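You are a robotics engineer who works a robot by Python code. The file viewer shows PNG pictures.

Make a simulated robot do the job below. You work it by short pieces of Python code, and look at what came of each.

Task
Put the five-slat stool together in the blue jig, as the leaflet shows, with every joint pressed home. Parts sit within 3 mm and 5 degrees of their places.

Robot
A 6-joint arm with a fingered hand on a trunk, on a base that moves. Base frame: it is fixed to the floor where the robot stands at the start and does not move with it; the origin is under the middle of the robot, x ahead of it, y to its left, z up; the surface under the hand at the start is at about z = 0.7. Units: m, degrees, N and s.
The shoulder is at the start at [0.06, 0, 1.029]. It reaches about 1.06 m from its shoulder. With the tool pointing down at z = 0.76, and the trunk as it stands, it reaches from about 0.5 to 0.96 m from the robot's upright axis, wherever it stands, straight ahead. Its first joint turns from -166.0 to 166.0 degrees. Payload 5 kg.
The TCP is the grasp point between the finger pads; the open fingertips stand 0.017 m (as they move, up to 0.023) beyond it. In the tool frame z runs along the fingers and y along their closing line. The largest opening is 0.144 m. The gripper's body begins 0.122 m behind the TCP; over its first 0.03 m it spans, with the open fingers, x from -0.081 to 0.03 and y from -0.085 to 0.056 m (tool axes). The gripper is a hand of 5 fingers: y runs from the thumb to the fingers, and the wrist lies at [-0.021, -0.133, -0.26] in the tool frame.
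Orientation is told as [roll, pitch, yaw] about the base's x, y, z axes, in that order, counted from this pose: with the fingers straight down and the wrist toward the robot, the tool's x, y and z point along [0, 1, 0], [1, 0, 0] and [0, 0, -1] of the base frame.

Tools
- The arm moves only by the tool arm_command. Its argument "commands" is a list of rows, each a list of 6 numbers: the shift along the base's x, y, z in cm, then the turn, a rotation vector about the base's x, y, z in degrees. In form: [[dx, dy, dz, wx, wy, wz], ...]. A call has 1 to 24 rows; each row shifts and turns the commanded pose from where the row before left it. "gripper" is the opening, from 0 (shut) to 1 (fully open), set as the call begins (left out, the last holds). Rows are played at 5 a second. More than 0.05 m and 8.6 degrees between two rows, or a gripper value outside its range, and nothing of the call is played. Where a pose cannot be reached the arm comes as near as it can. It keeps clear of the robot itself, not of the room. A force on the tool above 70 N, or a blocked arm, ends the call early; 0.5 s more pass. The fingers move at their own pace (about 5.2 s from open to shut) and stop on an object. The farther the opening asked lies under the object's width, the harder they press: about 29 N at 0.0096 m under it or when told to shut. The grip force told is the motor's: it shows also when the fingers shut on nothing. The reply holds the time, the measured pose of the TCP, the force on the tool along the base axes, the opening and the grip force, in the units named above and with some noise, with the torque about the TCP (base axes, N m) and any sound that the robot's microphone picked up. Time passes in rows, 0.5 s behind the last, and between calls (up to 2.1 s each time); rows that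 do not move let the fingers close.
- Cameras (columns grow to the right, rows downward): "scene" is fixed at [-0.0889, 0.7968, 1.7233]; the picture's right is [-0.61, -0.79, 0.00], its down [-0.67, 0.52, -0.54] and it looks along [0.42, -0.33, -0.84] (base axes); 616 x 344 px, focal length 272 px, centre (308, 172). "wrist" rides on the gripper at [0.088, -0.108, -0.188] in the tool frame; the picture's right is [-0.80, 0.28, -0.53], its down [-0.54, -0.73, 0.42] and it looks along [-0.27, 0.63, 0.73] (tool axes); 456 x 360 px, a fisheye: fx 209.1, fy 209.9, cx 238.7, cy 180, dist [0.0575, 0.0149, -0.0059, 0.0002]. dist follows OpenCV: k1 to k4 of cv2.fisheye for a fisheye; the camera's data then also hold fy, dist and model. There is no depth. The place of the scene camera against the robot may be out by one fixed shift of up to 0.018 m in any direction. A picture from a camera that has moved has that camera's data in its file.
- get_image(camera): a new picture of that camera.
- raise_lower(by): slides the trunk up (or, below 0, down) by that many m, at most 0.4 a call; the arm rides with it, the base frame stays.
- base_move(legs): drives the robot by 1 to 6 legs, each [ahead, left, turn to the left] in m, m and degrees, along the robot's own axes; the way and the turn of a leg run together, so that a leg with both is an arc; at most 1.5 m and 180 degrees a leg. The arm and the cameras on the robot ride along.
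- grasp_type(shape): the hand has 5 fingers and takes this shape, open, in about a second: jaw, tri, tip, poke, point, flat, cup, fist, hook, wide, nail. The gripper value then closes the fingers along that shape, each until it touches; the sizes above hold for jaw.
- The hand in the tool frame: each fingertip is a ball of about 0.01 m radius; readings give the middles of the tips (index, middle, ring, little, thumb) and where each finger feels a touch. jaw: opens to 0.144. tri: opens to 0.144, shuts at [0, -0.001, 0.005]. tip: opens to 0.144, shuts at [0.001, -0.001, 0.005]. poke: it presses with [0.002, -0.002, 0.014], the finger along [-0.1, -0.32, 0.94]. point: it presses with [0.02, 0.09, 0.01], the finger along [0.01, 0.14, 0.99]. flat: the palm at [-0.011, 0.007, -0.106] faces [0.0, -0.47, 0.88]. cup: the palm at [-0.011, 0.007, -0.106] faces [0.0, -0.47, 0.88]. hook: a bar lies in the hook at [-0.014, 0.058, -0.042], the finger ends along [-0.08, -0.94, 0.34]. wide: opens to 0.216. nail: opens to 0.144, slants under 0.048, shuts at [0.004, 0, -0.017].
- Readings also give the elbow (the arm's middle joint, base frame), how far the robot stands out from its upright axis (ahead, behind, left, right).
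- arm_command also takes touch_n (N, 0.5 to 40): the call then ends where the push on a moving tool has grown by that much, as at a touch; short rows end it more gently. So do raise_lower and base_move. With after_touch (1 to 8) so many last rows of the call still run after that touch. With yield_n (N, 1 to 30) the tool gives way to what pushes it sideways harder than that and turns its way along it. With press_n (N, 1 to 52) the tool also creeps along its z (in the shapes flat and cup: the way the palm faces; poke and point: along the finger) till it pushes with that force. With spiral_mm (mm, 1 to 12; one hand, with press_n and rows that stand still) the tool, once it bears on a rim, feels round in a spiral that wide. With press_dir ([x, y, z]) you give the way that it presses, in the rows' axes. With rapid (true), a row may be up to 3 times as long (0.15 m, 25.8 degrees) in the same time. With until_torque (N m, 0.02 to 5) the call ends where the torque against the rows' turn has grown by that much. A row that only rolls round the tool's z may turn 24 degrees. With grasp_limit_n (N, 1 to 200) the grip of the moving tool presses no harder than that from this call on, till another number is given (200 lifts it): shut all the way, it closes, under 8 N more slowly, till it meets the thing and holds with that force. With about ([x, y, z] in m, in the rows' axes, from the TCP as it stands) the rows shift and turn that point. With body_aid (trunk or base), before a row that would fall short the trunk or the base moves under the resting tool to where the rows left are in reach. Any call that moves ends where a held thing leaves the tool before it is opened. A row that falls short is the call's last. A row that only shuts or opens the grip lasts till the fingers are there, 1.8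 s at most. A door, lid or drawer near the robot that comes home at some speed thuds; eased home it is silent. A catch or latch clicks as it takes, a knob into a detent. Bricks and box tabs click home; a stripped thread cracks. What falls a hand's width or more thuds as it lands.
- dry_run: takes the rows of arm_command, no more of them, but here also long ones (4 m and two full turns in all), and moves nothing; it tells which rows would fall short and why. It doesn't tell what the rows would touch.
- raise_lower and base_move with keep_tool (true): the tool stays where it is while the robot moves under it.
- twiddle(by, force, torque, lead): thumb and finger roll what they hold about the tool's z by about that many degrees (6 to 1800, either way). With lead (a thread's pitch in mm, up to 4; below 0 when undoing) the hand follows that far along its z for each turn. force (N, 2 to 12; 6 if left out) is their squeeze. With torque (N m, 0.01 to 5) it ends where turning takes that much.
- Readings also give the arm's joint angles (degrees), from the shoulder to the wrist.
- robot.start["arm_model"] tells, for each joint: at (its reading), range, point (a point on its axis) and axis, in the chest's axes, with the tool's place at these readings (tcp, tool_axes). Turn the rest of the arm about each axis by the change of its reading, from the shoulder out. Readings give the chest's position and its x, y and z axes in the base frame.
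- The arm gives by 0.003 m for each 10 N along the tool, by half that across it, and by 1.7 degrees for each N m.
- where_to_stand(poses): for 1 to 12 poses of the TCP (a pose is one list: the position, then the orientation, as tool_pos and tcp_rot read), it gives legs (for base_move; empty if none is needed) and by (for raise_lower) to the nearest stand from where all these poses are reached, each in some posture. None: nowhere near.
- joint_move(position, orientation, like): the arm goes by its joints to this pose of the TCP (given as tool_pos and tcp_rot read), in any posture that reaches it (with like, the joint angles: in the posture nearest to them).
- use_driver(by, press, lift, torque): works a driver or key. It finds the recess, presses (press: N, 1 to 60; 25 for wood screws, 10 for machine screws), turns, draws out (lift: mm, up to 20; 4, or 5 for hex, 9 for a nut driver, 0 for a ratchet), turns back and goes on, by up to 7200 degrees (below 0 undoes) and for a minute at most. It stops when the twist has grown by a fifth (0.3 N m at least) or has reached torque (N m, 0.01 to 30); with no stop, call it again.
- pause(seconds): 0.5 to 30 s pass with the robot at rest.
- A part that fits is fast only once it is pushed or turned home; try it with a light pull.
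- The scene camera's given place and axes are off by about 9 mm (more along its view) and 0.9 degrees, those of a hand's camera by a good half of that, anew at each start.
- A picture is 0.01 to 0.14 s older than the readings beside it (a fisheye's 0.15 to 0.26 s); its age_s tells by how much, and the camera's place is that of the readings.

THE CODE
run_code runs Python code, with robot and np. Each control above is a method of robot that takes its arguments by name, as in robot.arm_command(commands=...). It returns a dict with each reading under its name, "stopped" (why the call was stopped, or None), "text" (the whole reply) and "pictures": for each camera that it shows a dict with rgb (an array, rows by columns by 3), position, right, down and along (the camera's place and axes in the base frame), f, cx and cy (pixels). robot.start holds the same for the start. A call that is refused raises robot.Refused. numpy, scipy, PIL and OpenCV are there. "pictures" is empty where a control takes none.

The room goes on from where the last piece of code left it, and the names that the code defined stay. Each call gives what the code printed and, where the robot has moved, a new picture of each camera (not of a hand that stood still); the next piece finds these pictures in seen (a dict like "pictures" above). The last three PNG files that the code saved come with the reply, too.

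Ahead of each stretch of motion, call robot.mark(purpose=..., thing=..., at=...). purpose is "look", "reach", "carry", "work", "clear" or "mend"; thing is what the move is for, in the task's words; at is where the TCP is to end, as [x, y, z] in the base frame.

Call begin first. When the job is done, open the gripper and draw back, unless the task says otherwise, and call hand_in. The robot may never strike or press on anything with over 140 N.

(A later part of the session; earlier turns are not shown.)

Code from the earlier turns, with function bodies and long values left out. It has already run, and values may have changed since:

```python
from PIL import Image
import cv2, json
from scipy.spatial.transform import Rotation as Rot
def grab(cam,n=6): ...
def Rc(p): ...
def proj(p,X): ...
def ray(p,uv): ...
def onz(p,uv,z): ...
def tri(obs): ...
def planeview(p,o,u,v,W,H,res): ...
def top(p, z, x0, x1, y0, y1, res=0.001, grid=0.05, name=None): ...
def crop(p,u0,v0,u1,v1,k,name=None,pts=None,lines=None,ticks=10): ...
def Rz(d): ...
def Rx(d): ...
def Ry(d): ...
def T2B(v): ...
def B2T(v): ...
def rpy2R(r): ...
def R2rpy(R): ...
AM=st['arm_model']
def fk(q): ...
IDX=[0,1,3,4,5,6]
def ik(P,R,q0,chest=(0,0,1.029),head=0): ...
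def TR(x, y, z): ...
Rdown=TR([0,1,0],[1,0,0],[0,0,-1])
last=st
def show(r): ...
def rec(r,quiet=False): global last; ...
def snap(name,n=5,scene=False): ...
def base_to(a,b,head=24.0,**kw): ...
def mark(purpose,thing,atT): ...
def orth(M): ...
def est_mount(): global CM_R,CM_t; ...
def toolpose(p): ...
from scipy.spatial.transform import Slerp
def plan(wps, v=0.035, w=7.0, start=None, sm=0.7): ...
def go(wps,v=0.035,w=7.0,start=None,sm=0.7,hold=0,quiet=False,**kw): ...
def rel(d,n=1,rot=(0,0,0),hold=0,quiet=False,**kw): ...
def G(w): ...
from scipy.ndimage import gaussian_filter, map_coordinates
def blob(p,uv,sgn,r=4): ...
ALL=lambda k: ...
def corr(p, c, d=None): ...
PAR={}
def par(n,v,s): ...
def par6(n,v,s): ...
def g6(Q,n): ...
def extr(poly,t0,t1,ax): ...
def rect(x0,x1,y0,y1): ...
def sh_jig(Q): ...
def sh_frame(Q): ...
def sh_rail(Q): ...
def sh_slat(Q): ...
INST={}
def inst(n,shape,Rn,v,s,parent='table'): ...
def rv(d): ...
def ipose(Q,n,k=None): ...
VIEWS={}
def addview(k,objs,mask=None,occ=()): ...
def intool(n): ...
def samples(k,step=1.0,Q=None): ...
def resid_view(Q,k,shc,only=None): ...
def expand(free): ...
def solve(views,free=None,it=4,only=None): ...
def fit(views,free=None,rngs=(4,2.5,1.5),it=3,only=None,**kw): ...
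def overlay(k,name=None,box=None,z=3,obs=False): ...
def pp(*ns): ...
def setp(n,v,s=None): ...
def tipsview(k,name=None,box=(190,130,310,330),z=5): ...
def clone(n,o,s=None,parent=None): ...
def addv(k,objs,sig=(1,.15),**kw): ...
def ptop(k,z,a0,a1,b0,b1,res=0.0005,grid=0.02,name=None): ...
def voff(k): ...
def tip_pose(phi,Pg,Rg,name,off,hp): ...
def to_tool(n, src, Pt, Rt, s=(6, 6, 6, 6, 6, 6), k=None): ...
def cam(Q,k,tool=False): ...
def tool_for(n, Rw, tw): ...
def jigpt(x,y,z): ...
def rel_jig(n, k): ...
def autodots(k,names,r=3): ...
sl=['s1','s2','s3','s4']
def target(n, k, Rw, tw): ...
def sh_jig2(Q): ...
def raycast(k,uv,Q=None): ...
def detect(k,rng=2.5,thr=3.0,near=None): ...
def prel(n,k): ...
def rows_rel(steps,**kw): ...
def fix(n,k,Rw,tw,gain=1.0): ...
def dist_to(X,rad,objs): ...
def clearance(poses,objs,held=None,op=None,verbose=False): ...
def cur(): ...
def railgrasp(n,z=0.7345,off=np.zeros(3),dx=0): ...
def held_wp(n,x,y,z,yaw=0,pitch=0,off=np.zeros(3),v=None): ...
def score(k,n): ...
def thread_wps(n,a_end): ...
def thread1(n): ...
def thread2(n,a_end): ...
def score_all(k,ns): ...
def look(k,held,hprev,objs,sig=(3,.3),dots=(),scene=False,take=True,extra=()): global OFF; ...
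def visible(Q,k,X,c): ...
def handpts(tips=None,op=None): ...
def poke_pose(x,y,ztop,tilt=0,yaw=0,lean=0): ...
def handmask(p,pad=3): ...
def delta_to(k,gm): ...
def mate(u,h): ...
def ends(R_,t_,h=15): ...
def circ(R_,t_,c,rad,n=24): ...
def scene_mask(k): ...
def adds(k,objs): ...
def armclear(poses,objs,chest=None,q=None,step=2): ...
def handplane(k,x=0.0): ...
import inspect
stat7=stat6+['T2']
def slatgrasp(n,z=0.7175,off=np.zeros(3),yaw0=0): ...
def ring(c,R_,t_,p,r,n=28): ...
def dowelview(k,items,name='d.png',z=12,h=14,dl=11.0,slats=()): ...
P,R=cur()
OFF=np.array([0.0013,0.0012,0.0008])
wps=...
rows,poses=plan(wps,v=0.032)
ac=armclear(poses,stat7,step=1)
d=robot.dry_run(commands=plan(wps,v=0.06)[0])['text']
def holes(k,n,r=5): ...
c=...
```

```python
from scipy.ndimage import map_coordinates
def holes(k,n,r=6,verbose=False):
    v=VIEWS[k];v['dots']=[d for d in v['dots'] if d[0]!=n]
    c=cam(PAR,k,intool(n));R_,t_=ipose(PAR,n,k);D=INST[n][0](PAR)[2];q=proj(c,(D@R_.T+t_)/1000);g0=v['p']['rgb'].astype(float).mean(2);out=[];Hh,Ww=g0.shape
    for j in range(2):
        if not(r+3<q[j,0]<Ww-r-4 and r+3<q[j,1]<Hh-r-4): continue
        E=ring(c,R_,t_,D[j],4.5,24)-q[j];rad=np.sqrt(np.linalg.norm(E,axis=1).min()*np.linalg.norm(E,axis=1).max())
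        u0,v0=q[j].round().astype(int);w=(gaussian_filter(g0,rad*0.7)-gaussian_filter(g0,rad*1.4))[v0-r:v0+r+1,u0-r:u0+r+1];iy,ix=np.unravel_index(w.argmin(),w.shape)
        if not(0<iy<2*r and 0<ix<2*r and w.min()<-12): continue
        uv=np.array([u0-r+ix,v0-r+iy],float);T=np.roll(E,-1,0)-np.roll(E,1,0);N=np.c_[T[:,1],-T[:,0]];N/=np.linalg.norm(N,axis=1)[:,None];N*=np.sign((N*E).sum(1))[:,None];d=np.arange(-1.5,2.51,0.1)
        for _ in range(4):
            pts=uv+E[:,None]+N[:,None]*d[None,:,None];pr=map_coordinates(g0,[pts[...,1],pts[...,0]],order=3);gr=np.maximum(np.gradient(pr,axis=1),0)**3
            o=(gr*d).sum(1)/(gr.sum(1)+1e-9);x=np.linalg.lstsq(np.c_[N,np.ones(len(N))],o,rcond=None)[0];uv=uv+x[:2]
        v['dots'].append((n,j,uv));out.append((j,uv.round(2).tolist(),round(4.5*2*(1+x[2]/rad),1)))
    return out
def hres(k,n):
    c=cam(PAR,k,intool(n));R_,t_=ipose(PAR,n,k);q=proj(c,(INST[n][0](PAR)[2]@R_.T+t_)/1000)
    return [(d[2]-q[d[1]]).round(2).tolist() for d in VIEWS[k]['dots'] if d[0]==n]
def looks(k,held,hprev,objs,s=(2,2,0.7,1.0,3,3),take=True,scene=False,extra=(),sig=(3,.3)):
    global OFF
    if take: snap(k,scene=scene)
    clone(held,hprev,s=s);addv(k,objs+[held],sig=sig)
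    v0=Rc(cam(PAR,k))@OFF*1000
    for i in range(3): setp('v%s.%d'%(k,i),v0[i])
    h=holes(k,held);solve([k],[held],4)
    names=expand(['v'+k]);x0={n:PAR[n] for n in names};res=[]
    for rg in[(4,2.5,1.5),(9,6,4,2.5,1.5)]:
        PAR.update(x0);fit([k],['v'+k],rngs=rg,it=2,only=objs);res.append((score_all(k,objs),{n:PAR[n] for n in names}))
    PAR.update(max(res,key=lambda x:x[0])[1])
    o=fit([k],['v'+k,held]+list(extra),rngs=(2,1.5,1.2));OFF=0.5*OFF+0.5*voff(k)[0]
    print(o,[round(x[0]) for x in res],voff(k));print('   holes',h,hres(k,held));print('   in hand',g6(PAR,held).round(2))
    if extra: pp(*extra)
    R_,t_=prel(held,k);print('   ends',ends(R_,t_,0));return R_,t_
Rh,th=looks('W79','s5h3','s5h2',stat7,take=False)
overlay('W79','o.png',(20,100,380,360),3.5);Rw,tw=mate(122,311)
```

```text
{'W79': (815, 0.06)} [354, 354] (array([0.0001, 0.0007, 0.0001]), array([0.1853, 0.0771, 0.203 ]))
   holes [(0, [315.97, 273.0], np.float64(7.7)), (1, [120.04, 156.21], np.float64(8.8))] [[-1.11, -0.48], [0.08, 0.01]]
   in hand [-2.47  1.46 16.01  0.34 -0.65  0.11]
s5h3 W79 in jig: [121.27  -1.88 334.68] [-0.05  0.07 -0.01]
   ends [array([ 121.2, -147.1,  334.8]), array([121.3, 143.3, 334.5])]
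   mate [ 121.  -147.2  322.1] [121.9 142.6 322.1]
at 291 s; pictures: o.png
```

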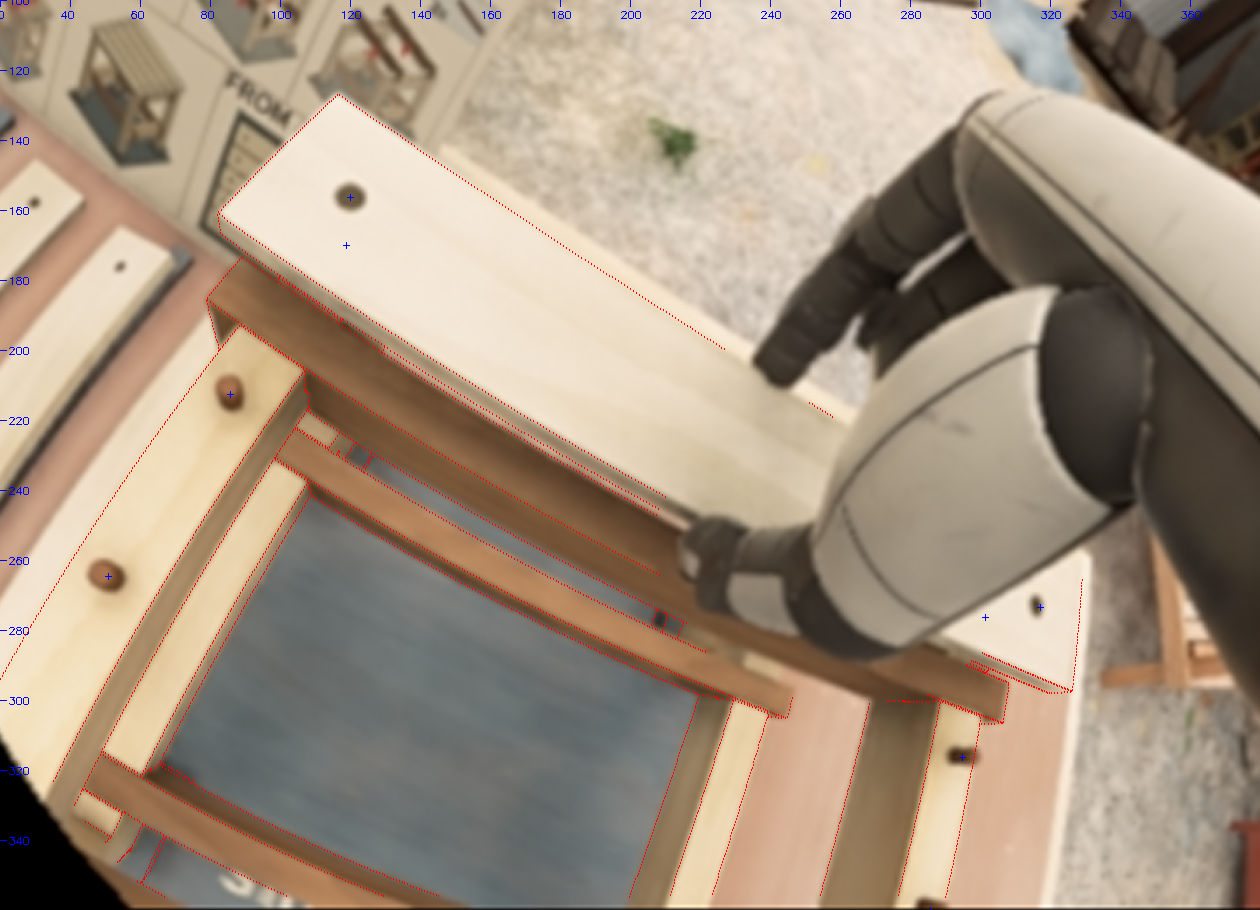

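```python
src=inspect.getsource(looks).replace("o=fit([k],['v'+k,held]+list(extra),rngs=(2,1.5,1.2));","o=fits(k,held,['v'+k,held]+list(extra));")
def fits(k,held,free):
    for g in(2,1.5,1.2):
        detect(k,g);o=VIEWS[k]['obs'].get(held)
        if o is not None and len([d for d in VIEWS[k]['dots'] if d[0]==held])==2:
            o['w']=np.where(o['m'][:,0]>300,0.15,1)*o['w']
        out=solve([k],free,3)
    return out
exec(src)
Rh,th=looks('W79','s5h3','s5h2',stat7,take=False)
Rw,tw=mate(122,311);f=fix('s5h3','W79',Rw,[tw[0],tw[1],326]);print(f)
r=rows_rel([f/2,f/2])
Rh,th=looks('W80','s5h4','s5h3',stat7)
print(fix('s5h4','W80',Rw,[tw[0],tw[1],326]))
overlay('W80','o.png',(20,100,380,360),3.5);
```

```text
{'W79': (809, 0.06)} [354, 354] (array([0.0001, 0.0007, 0.0001]), array([0.1856, 0.0767, 0.2033]))
   holes [(0, [315.97, 273.0], np.float64(7.7)), (1, [120.04, 156.21], np.float64(8.8))] [[-0.03, 0.02], [0.01, -0.02]]
   in hand [-2.54  1.99 16.99  0.24 -0.14 -0.15]
s5h3 W79 in jig: [121.79  -1.94 333.7 ] [ 0.46 -0.03  0.25]
   ends [array([ 122.4, -147.1,  332.5]), array([121.2, 143.3, 334.9])]
   mate [ 121.  -147.2  322.1] [121.9 142.6 322.1]
[-0.305  -0.1739 -7.7192 -0.4556  0.0242 -0.4168]
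t 292.9 stop: None | posT [0.6013 0.0739 1.0421] rot [-0.5, -0.6, 23.6] | F_T [-0.1  0.  -1. ] M_T [-0.   -0.01  0.02] | open 0.0501 grip 20.4
    touch: [[-0.0002, 0.0284, 0.005], -, -, -, [0.0003, -0.0281, 0.0056]]
    joints allow a turn about the tool's z of: [130.0, -110.0]
{'W80': (875, 0.06)} [343, 347] (array([0.0009, 0.0038, 0.0002]), array([0.1171, 0.0639, 0.1029]))
   holes [(0, [316.07, 273.07], np.float64(7.8)), (1, [120.06, 156.25], np.float64(8.8))] [[0.07, -0.04], [0.1, -0.03]]
   in hand [-2.51  1.68 16.98  1.   -0.16 -0.12]
s5h4 W80 in jig: [121.16  -0.81 324.7 ] [-0.41  0.43 -0.4 ]
   ends [array([ 120.1, -146. ,  325.7]), array([122.2, 144.4, 323.7])]
[ 0.1675 -1.5755  1.3065  0.4084 -0.428   0.2337]
at 293 s; pictures: scene, wrist, o.png
```

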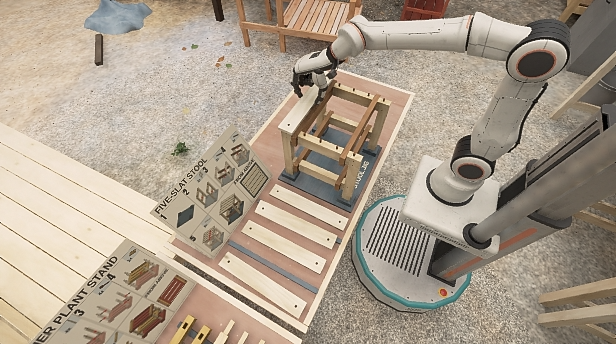

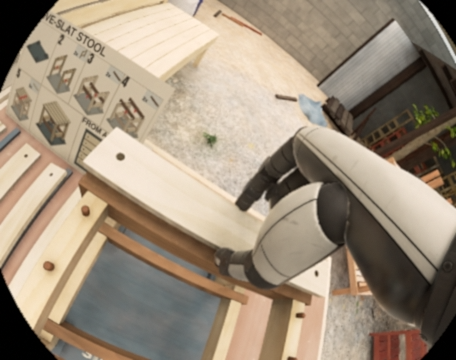

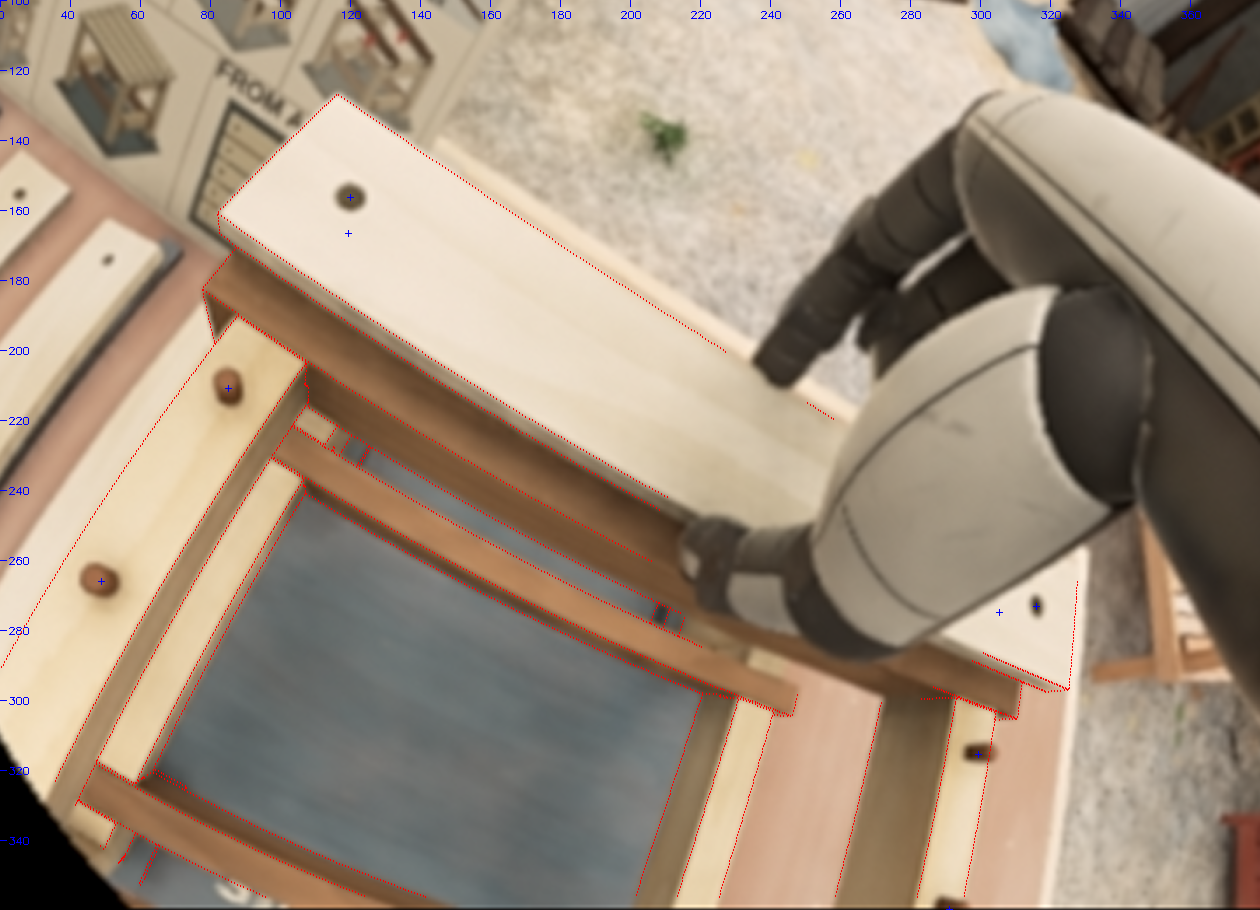

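```python
f=fix('s5h4','W80',Rw,[tw[0],tw[1],324.2])*[0.7,0.6,1,0.5,0.3,0.7];print(f)
r=rows_rel([f])
Rh,th=looks('W81','s5h5','s5h4',stat7)
print(fix('s5h5','W81',Rw,[tw[0],tw[1],324]))
```

```text
[ 0.1172 -0.9453 -0.4935  0.2042 -0.1284  0.1636]
t 293.3 stop: None | posT [0.6033 0.0728 1.041 ] rot [-0.5, -0.6, 23.6] | F_T [-0.5  0.6 -0.7] M_T [ 0.02 -0.01  0.01] | open 0.0501 grip 20.3
    touch: [[0.0003, 0.0279, 0.0052], -, -, -, [-0.0002, -0.0277, 0.0057]]
    joints allow a turn about the tool's z of: [130.0, -110.0]
{'W81': (873, 0.06)} [345, 345] (array([ 0.0011,  0.0019, -0.    ]), array([ 0.1223, -0.0505,  0.0443]))
   holes [(0, [315.98, 273.0], np.float64(7.6)), (1, [120.05, 156.22], np.float64(8.8))] [[0.08, -0.1], [0.04, -0.08]]
   in hand [-2.59  1.67 17.05  1.19 -0.09 -0.15]
s5h5 W81 in jig: [120.88  -2.31 324.32] [-0.35  0.63 -0.35]
   ends [array([ 120. , -147.5,  325.2]), array([121.8, 142.9, 323.4])]
[ 0.3896 -0.0645 -0.3242  0.3521 -0.6248  0.1849]
at 293 s; pictures: scene, wrist
```

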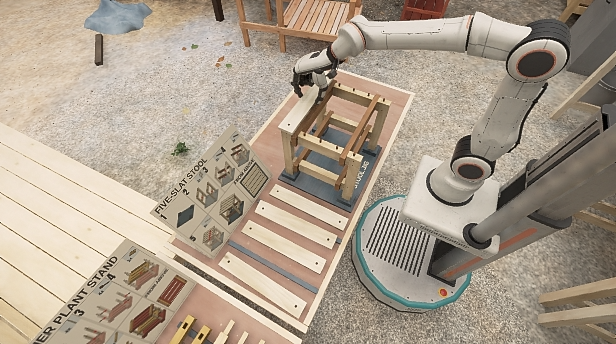

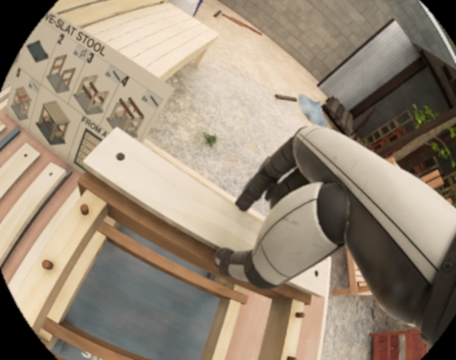

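```python
r=rows_rel([(0.4,0,-1.5,0.1,0,0.12)]+[(0,0,-2)]*8,touch_n=5)
Rh,th=looks('W82','s5h6','s5h5',stat7,scene=True)
overlay('W82','o.png',(20,100,380,360),3.5);
dowelview('W82',[('FL',2),('FR',2)],slats=['s5h6']);print(r['text'][-300:])
```

```text
t 295.6 stop: stopped in row 9: the force on the tool changed by as much as was asked; the commanded pose now lies on the row's line, as far along as the tool got | posT [0.603  0.0749 1.029 ] rot [0.2, -0.2, 24.0] | F_T [0.7 0.  0.7] M_T [0.02 0.04 0.04] | open 0.0501 grip 19.9
    touch: [[-0.0001, 0.0288, 0.0047], -, -, -, [-0.0006, -0.0271, 0.0059]]
    joints allow a turn about the tool's z of: [130.0, -110.0]
    stopped in row 9: the force on the tool changed by as much as was asked; the commanded pose now lies on the row's line, as far along as the tool got
{'W82': (941, 0.06)} [392, 392] (array([0.0013, 0.0006, 0.0007]), array([-0.0137, -0.047 ,  0.2404]))
   holes [(0, [315.99, 272.91], np.float64(8.4)), (1, [120.14, 155.85], np.float64(9.0))] [[0.02, -0.02], [0.01, 0.02]]
   in hand [-2.39  2.06 16.87  0.73 -0.12 -0.08]
s5h6 W82 in jig: [121.66  -2.06 311.96] [0.08 0.56 0.07]
   ends [array([ 121.8, -147.3,  311.8]), array([121.5, 143.1, 312.2])]
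.319, 0.319, 0.319]
chest position: [-0.0641, 0.037, 1.0282]
chest axes: [[0.9099, 0.4149, -0.0008], [-0.4149, 0.9099, -0.0004], [0.0006, 0.0007, 1.0]]
stopped in row 9: the force on the tool changed by as much as was asked; the commanded pose now lies on the row's line, as far along as the tool got
at 296 s; pictures: scene, wrist, o.png, d.png
```

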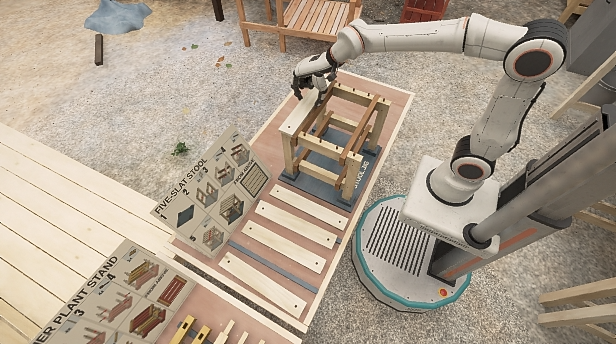

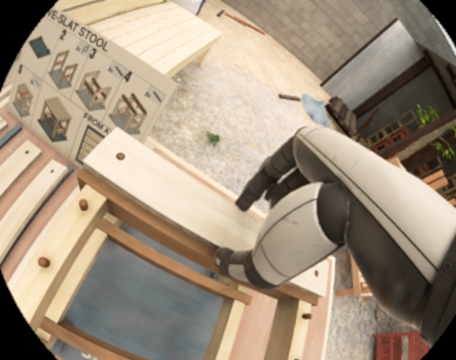

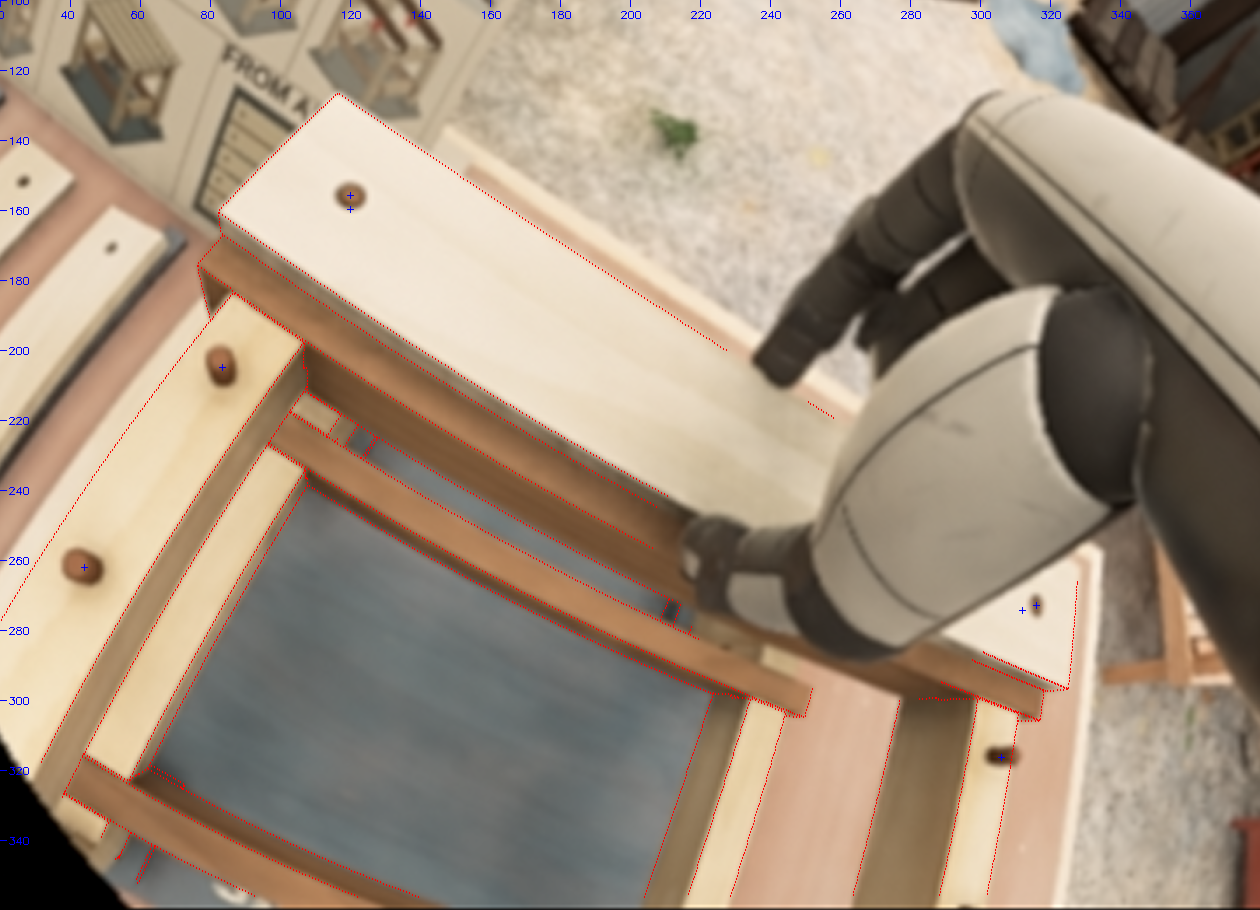

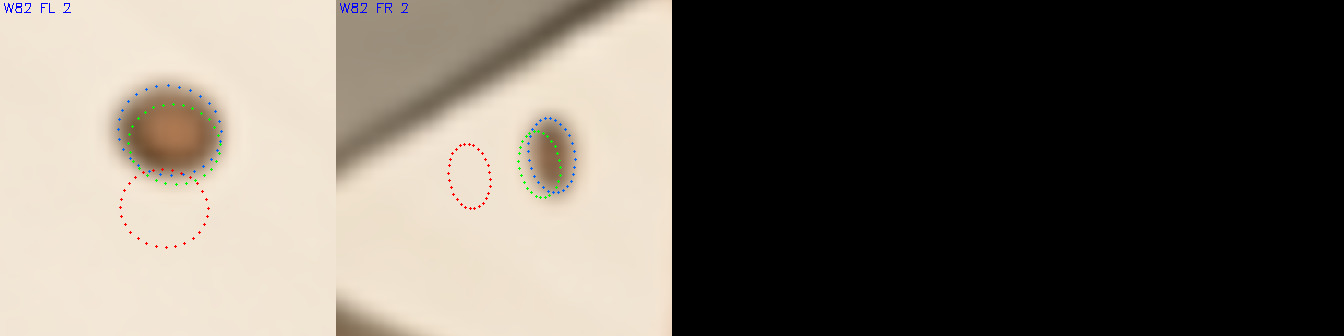

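```python
inst('S1',sh_slat,np.eye(3),[121.5,-2.2,311,0,0,-0.1],[1,1,3,2,2,.25],'jig')
stat=stat7+['S1']
def presspt(x,y,h=0,yaw=0):
    return jigpt(x,y,322.6+16.5+h)[1]/1000-OFF,Rz(yaw)@Rdown
P,R=cur()
mark('clear','first slat',P+[0,0,0.025])
r=rel([0,0,0],1,gripper=G(0.066))
r=rows_rel([(0,0,10),(0,-2,14)])
mark('work','first slat, right dowel',presspt(121,-147)[0])
r=go([presspt(121,-60,16),presspt(121,-140,12),presspt(121,-147,4)],v=0.016,gripper=0,grasp_limit_n=200)
print(last['fingertips'])
r=rel([0,0,0],1,hold=9,press_n=30,press_dir=[0,0,-1]);print(r['text'])
look('W83',None,None,stat,scene=True,extra=['S1'])
overlay('W83','o.png',(0,0,456,360),3);
```

```text
t 297.1 stop: None | posT [0.6031 0.0749 1.0288] rot [0.2, -0.3, 24.0] | F_T [ 0.2  0.4 -1. ] M_T [-0.   -0.01  0.02] | open 0.0656 grip 0.1
    mean force: [-0.14, 0.0, 0.34]
    joints allow a turn about the tool's z of: [130.0, -110.0]
t 298.1 stop: None | posT [0.6035 0.0743 1.0524] rot [0.2, -0.3, 24.0] | F_T [-0.2  0.1  0.4] M_T [ 0.02 -0.04  0.04] | open 0.0657 grip 0.0
    joints allow a turn about the tool's z of: [130.0, -110.0]
t 301.0 stop: None | posT [ 0.6043 -0.0734  1.0433] rot [0.2, -0.2, 24.0] | F_T [-0.1  0.3 -0.2] M_T [ 0.01 -0.04  0.  ] | open 0.0 grip 2.7
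    joints allow a turn about the tool's z of: [140.0, -100.0]
[[0.0033, 0.0055, 0.0068], [-0.0124, -0.0049, -0.0678], [-0.0351, -0.0102, -0.08], [-0.0524, -0.0119, -0.0892], [0.001, -0.0113, 0.0041]]
t 303.3 stop: None | posT [ 0.605  -0.0735  1.0411] rot [0.0, -0.8, 23.7] | F_T [-5.2 -0.8 31.3] M_T [ 0.11  0.26 -0.06] | open 0.0 grip 28.7
    mean force: [-3.41, -1.33, 24.79]
    joints allow a turn about the tool's z of: [140.0, -100.0]
clock: 303.3
tool_pos: [0.5826, 0.1789, 1.0411]
tcp_rot: [0.0, -0.8, 23.7]
contact_force: [-4.4, -2.8, 31.3]
mean force: [-3.41, -1.33, 24.79]
torque: [0.0, 0.28, -0.06]
opening: 0.0
finger_force: 28.7
shape: tip
fingertips: [[0.0024, 0.0032, 0.0057], [-0.0116, -0.0031, -0.0828], [-0.0354, -0.0059, -0.0932], [-0.0529, -0.0067, -0.0997], [0.0, -0.0109, 0.0033]]
joint angles: [19.5, 5.7, 0.0, 100.5, 6.4, 45.3, -41.1]
elbow: [0.0643, 0.068, 1.3752]
joints allow a turn about the tool's z of: [140.0, -100.0]
trunk travel left (down, up): [-0.438, 0.152]
robot x, y, heading: [-0.0614, 0.037, 24.4]
stands out: [0.707, 0.319, 0.319, 0.319]
chest position: [-0.0657, 0.0356, 1.029]
chest axes: [[0.9099, 0.4149, 0.0011], [-0.4149, 0.9099, -0.0003], [-0.0011, -0.0002, 1.0]]
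{'W83': (1123, 0.05)} [[440, 439]] (array([-0.    ,  0.0006, -0.0002]), array([ 0.0113, -0.1602, -0.0496]))

 S1 [121.92  -1.85 311.12   0.15   0.38   0.06] [0.41 0.82 0.77 0.27 0.47 0.13]
at 303 s; pictures: scene, wrist, o.png
```

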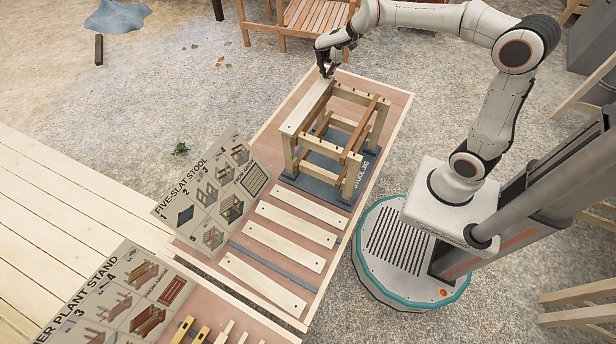

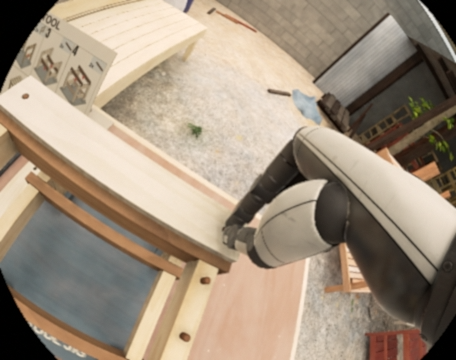

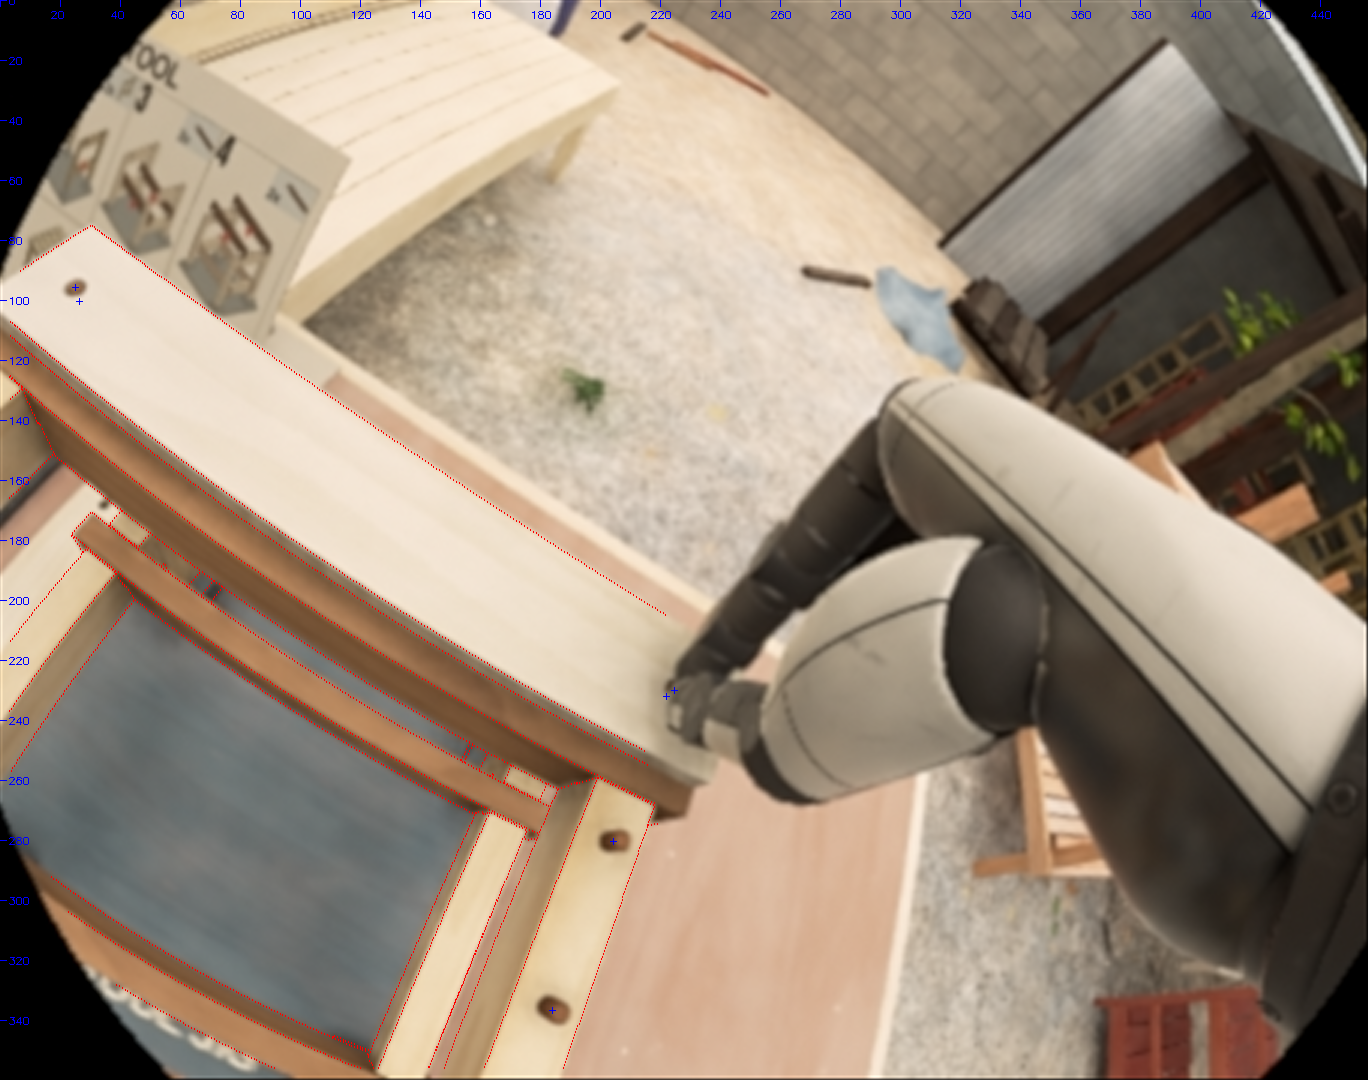

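```python
P,R=cur()
mark('work','first slat, left dowel',presspt(122,143)[0])
r=go([(P+[0,0,0.012],R,0.02),presspt(124,130,16),presspt(124,143,6)+(0.015,)],v=0.04,start=(P-[0,0,0.0165],R))
r=rel([0,0,0],1,hold=6,press_n=30,press_dir=[0,0,-1]);print(r['text'][-250:])
look('W84',None,None,stat,scene=True,extra=['S1'])
overlay('W84','o.png',(0,0,456,360),3);
```

```text
t 306.2 stop: None | posT [0.6079 0.2182 1.0441] rot [-0.2, 0.8, 24.0] | F_T [-0.6  0.4 -0.1] M_T [-0.01  0.01  0.01] | open 0.0039 grip 0.0
    joints allow a turn about the tool's z of: [110.0, -120.0]
t 308.1 stop: None | posT [0.6053 0.2202 1.0416] rot [0.5, 0.7, 24.2] | F_T [-7.9  0.7 30.5] M_T [ 0.12  0.58 -0.01] | open 0.0 grip 28.6
    mean force: [-1.78, 0.14, 23.52]
    touch: [-, -, -, -, [0.003, -0.0105, 0.0118]]
    joints allow a turn about the tool's z of: [110.0, -120.0]
ft (down, up): [-0.438, 0.152]
robot x, y, heading: [-0.0615, 0.0369, 24.4]
stands out: [0.712, 0.319, 0.319, 0.319]
chest position: [-0.0648, 0.0361, 1.0289]
chest axes: [[0.9098, 0.4149, 0.0013], [-0.4149, 0.9098, -0.0004], [-0.0013, -0.0001, 1.0]]
{'W84': (518, 0.07)} [[347, 347]] (array([ 0.0018, -0.0004,  0.0001]), array([-0.0258, -0.2456,  0.048 ]))

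 S1 [121.58  -2.29 311.6   -0.31   0.71  -0.18] [0.5  0.97 1.09 0.38 0.75 0.15]
at 308 s; pictures: scene, wrist, o.png
```

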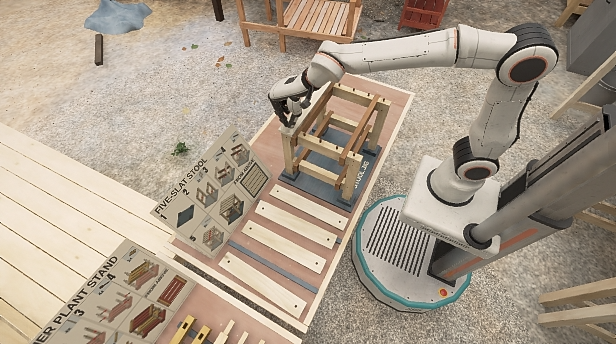

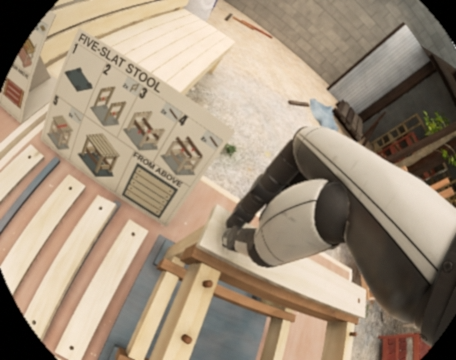

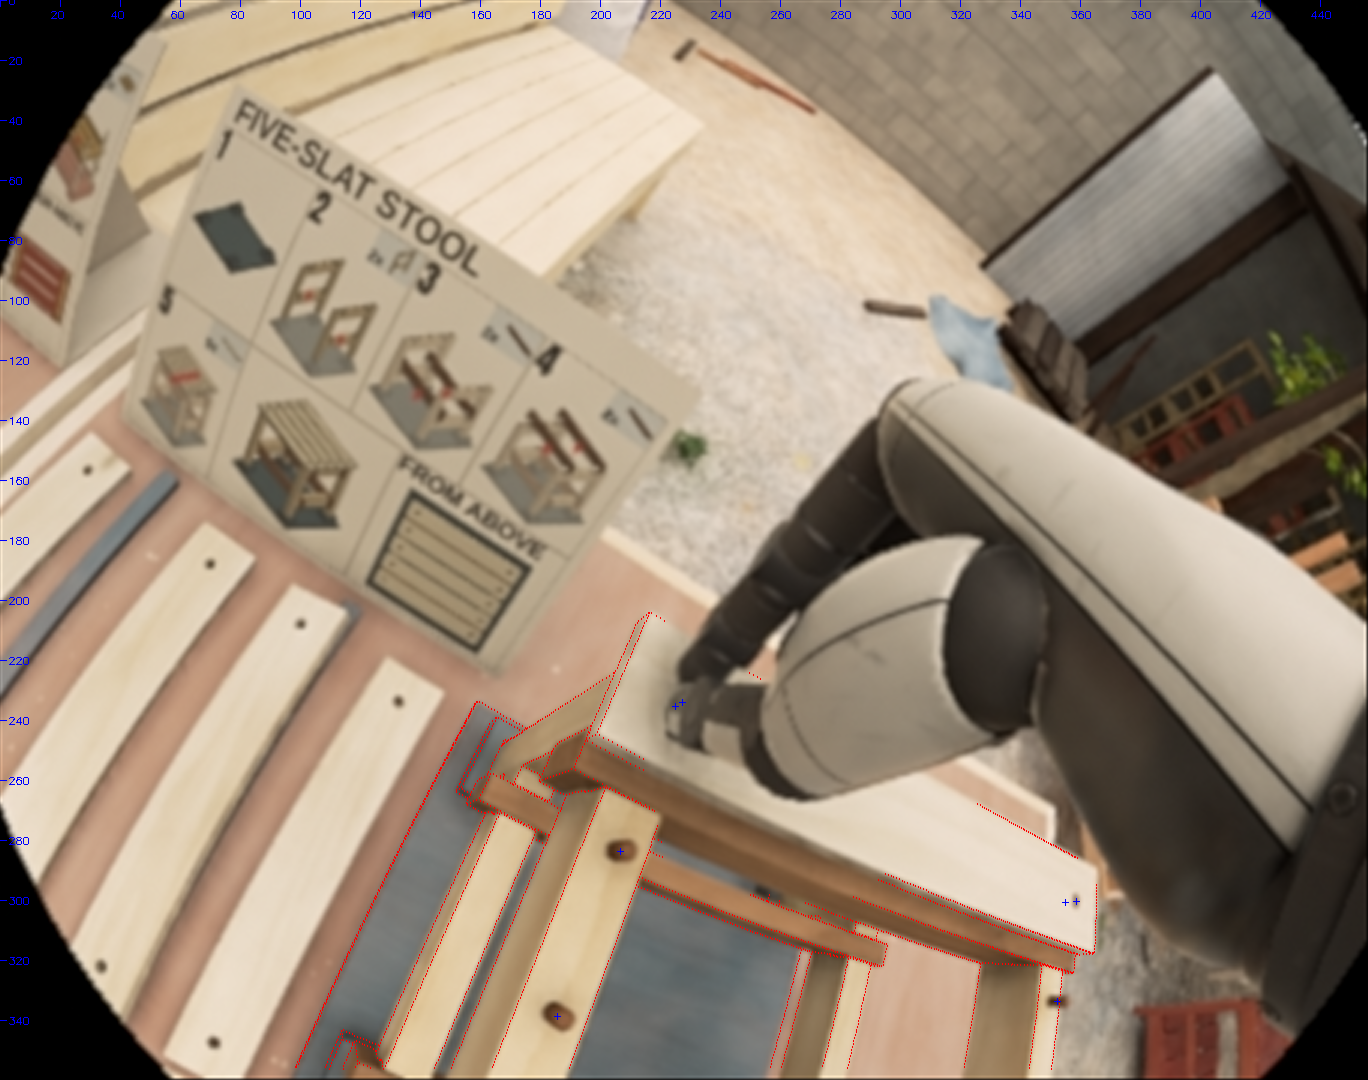

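```python
print([ (j.get('name'),j['range']) for j in robot.start['arm_model']['joints']] if 'joints' in robot.start['arm_model'] else robot.start['arm_model'])
VIEWS['W84']['objs']=stat+sl
autodots('W84',sl);adds('W84',stat+sl)
print(fit(['W84','S:W84'],sl+['vW84'],rngs=(3,2,1.5)));pp(*sl)
overlay('W84','o.png',(0,120,240,360),5);
```

```text
{'at': [26.73, -10.21, 0.0, 130.6, 24.15, 34.56, -60.14], 'range': [[-164.0, 164.0], [-84.0, 118.0], [0.0, 0.0], [2.0, 147.0], [-164.0, 164.0], [-164.0, 164.0], [-172.0, 172.0]], 'point': [[0.0596, -0.0001, -0.1714], [0.0596, -0.0001, 0.0003], [0.0427, 0.0084, 0.1047], [0.0378, 0.0108, 0.3553], [0.1567, -0.0491, 0.3227], [0.3717, -0.1573, 0.1817], [0.4138, -0.1573, 0.1258]], 'axis': [[0.0004, 0.0001, -1.0], [0.4497, 0.8932, 0.0003], [0.0, 0.0, 0.0], [0.4497, 0.8932, 0.0003], [0.7707, -0.3879, -0.5056], [0.9007, 0.4311, 0.053], [0.6022, 0.0001, -0.7984]], 'slides': [False, False, False, False, False, False, False], 'tcp': [0.5051, -0.136, -0.0785], 'tool_axes': [[0.0, 1.0, 0.0001], [1.0, 0.0, 0.0005], [0.0005, 0.0001, -1.0]]}
W84 s1 0 [0.  0.2]
W84 s1 1 [0.1 0.3]
W84 s2 1 [-0.1  0.6]
W84 s3 1 [0.1 0.6]
W84 s4 1 [-0.3  0.4]
{'W84': (837, 0.05), 'S:W84': (580, 0.06)}

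 s1 [478.67 323.2    0.     0.     0.    -0.41] [0.35 0.17 0.   0.   0.   0.08] 
 s2 [487.24 414.31   8.81 -17.82   0.13   1.34] [0.53 0.26 1.   1.57 0.43 0.17] 
 s3 [486.01 513.38   0.     0.     0.     0.34] [0.38 0.27 0.   0.   0.   0.13] 
 s4 [483.8  664.94   0.     0.     0.    -2.61] [0.42 0.3  0.   0.   0.   0.15]
at 308 s; pictures: o.png
```

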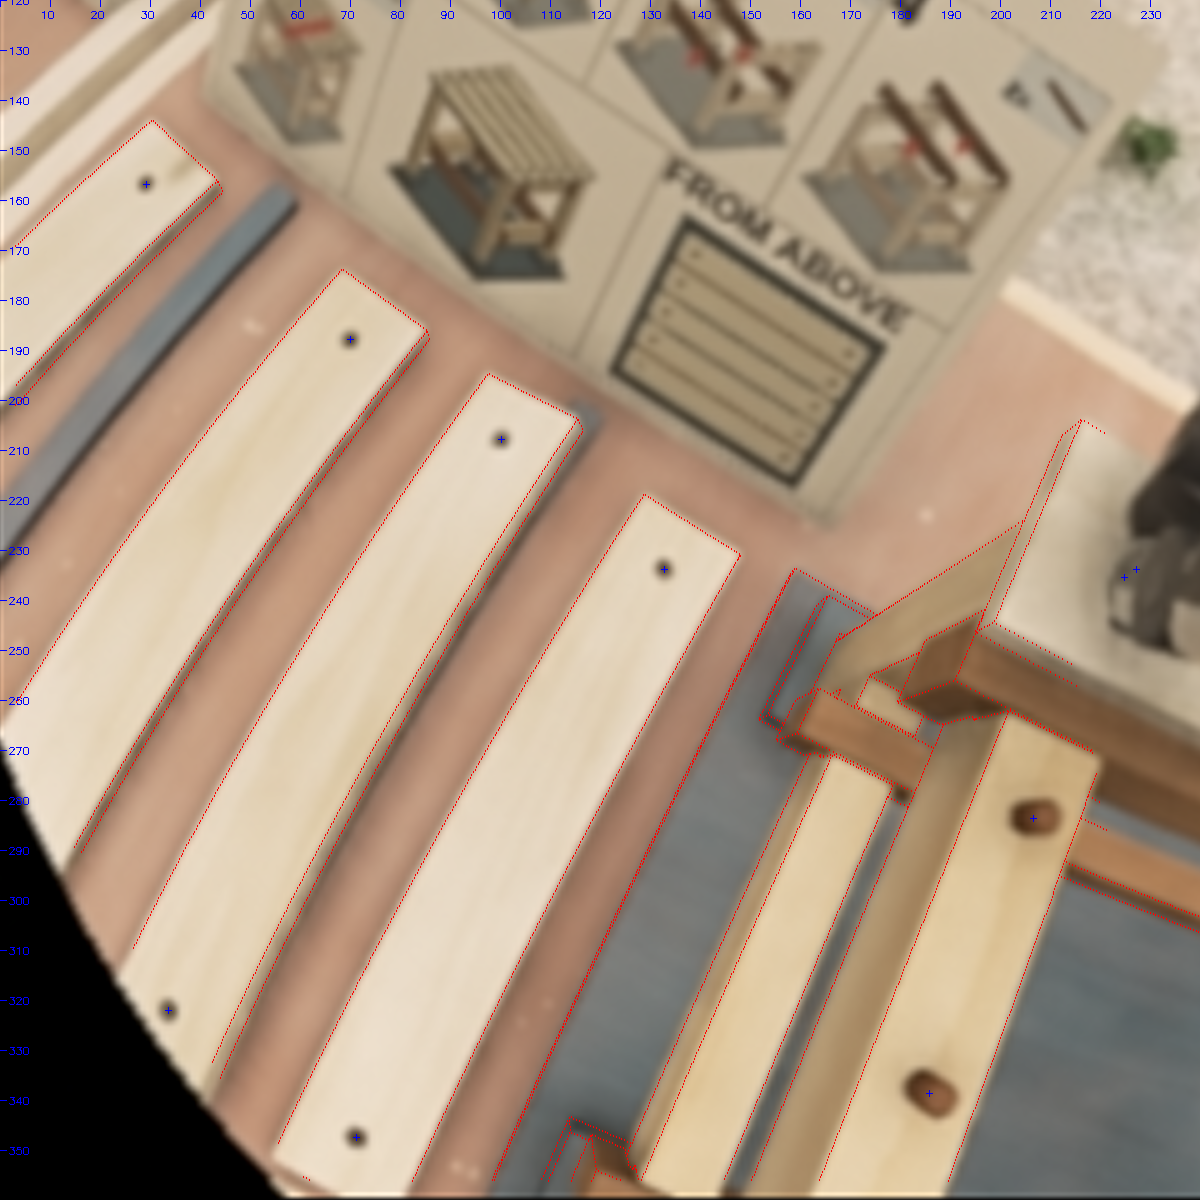

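```python
def chest_at(a,b): c=T2B([a-0.002,b,0]);c[2]=1.029;return c
def track(wl,chest,q=None,n=6):
    q=np.array(last['joint angles'] if q is None else q,float);out=[]
    for (P0,R0),(P1,R1) in zip(wl[:-1],wl[1:]):
        S_=Slerp([0,1],Rot.from_matrix([R0,R1]))
        for s_ in np.linspace(0,1,n+1)[1:]:
            q,e,_=ik(T2B(np.array(P0)*(1-s_)+np.array(P1)*s_),S_(s_).as_matrix(),q,chest,24.2);out.append(np.r_[q,e])
    return np.array(out)
RG=np.array(AM['range'])
for a_,b_ in[(-0.04,0.06),(-0.1,0.2),(-0.1,0.35),(-0.15,0.2),(-0.15,0.35),(-0.15,0.45),(-0.2,0.25),(-0.2,0.35),(-0.2,0.45)]:
    ch=chest_at(a_,b_);print('base',a_,b_)
    for n,x in(('s1',61),('s4',-122)):
        g,Rg=slatgrasp(n,yaw0=-90);pl=presspt(x,0,0)
        o=track([cur(),presspt(x,-147),pl,(np.array([0.47,0.33,1.06]),Rz(-50)@Rdown),(g+[0,0.0,0.25],Rg),(g,Rg)],ch,n=3)
        m=np.minimum(o[:,:7]-RG[:,0],RG[:,1]-o[:,:7])[3:].min(0)[IDX]
        print('   ',n,'err',o[3:,7].max().round(),'margins',m.round(),'min|q6|',np.abs(o[3:,5]).min().round(),'place',o[5,IDX].round(),'pick',o[-1,IDX].round())
```

```text
base -0.04 0.06
    s1 err 0.0 margins [119.  72.  31.  95.  45.  49.] min|q6| 41.0 place [  1.  -8. 115. -10.  41. -12.] pick [-42.  46.  90. -53.  86. 123.]
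    s4 err 91.0 margins [105.  32.   8.  60.   0.  72.] min|q6| 52.0 place [  2. -41. 139. -12.  52. -16.] pick [-59.  86.  12. -67. 132. 100.]
base -0.1 0.2
    s1 err 0.0 margins [136.  76.  38.  97.  58.  53.] min|q6| 44.0 place [ 18.   5. 101.   5.  46. -39.] pick [-27.  42.  97. -58.  76. 119.]
    s4 err 36.0 margins [114.  31.  10.  64.   0.  85.] min|q6| 46.0 place [ 29. -22. 128.  11.  51. -55.] pick [-49.  87.  12. -76. 138.  87.]
base -0.1 0.35
    s1 err 0.0 margins [123.  79.  37.  99.  71.  53.] min|q6| 43.0 place [ 33.  16.  88.  12.  55. -61.] pick [-12.  37. 108. -63.  64. 119.]
    s4 err 0.0 margins [108.  60.  26.  88.  30.  59.] min|q6| 45.0 place [ 48.  -7. 114.  19.  60. -81.] pick [-41.  58.  67. -57. 100. 113.]
base -0.15 0.2
    s1 err 0.0 margins [138.  70.  47.  96.  55.  59.] min|q6| 46.0 place [ 16.  13.  92.   3.  47. -37.] pick [-25.  48.  87. -59.  80. 113.]
    s4 err 58.0 margins [117.  31.  10.  61.   0.  82.] min|q6| 45.0 place [ 25. -15. 122.  10.  48. -50.] pick [-47.  87.  12. -72. 131.  90.]
base -0.15 0.35
    s1 err 0.0 margins [126.  76.  46.  99.  69.  59.] min|q6| 45.0 place [ 31.  23.  78.   9.  57. -57.] pick [-11.  42.  98. -63.  68. 113.]
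    s4 err 0.0 margins [113.  52.  33.  78.  20.  68.] min|q6| 43.0 place [ 43.  -1. 108.  18.  57. -75.] pick [-38.  66.  52. -61. 107. 104.]
base -0.15 0.45
    s1 err 0.0 margins [119.  67.  31.  98.  77.  61.] min|q6| 47.0 place [ 38.  34.  62.   8.  66. -66.] pick [ -0.  41. 100. -66.  61. 111.]
    s4 err 0.0 margins [107.  63.  39.  91.  41.  61.] min|q6| 45.0 place [ 51.  11.  95.  17.  64. -84.] pick [-32.  55.  73. -58.  92. 111.]
base -0.2 0.25
    s1 err 0.0 margins [136.  66.  55.  95.  56.  65.] min|q6| 47.0 place [ 20.  23.  77.   3.  52. -41.] pick [-19.  52.  80. -61.  80. 107.]
    s4 err 58.0 margins [122.  31.  10.  67.   8.  84.] min|q6| 43.0 place [ 28.  -4. 111.  12.  49. -55.] pick [-42.  87.  12. -72. 128.  88.]
base -0.2 0.35
    s1 err 0.0 margins [128.  70.  46.  97.  66.  65.] min|q6| 48.0 place [ 28.  31.  66.   5.  60. -53.] pick [-10.  48.  86. -62.  72. 107.]
    s4 err 12.0 margins [117.  39.  12.  57.   0.  82.] min|q6| 43.0 place [ 39.   5. 101.  16.  55. -69.] pick [-36.  79.  28. -69. 120.  90.]
base -0.2 0.45
    s1 err 15.0 margins [122.  54.  10.  99.  74.  68.] min|q6| 50.0 place [ 36.  43.  47.   4.  71. -62.] pick [ -0.  47.  89. -64.  65. 104.]
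    s4 err 0.0 margins [111.  55.  46.  85.  34.  69.] min|q6| 47.0 place [ 47.  16.  88.  16.  63. -78.] pick [-30.  63.  58. -61.  99. 103.]
at 308 s; pictures: none, as the robot has not moved
```

```python
P,R=cur()
g,Rg=slatgrasp('s3',yaw0=-90)
mark('clear','first slat',P+[0,0,0.03])
r=go([(P+[0,0,0.012],R,0.02),(P+[-0.005,0.005,0.035],R)],start=(P-[0,0,0.0165],R))
mark('reach','second slat',g)
r=base_to(-0.1,0.35)
print(last['robot x, y, heading'],B2T([*last['robot x, y, heading'][:2],0]))
look('W85',None,None,stat+sl,sig=(6,.6),dots=sl,scene=True)
overlay('W85','o.png',(0,0,456,360),3);
```

```text
t 309.6 stop: None | posT [0.6034 0.224  1.0767] rot [-0.3, 0.8, 24.3] | F_T [0.2 0.9 0.1] M_T [ 0.01 -0.01 -0.01] | open 0.0 grip 18.2
    joints allow a turn about the tool's z of: [100.0, -120.0]
t 312.2 stop: None | posT [0.5461 0.5057 1.077 ] rot [-0.3, 0.8, 24.0] | F_T [0.3 0.2 1. ] M_T [-0.02 -0.02 -0.02] | open 0.0074 grip 7.0
[-0.231, 0.2715, 24.2] [-0.1006  0.342   0.    ]
W85 s2 0 [-0.1  0.1]
W85 s2 1 [-0.1  0.1]
W85 s3 0 [-0.1  0. ]
W85 s3 1 [-0.2 -0. ]
W85 s4 0 [0.1 0.1]
W85 s4 1 [0. 0.]
{'W85': (628, 0.07)} [[390, 388]] (array([ 0.0034,  0.002 , -0.0001]), array([ 0.1316, -0.0515,  0.0456]))
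at 313 s; pictures: scene, wrist, o.png
```

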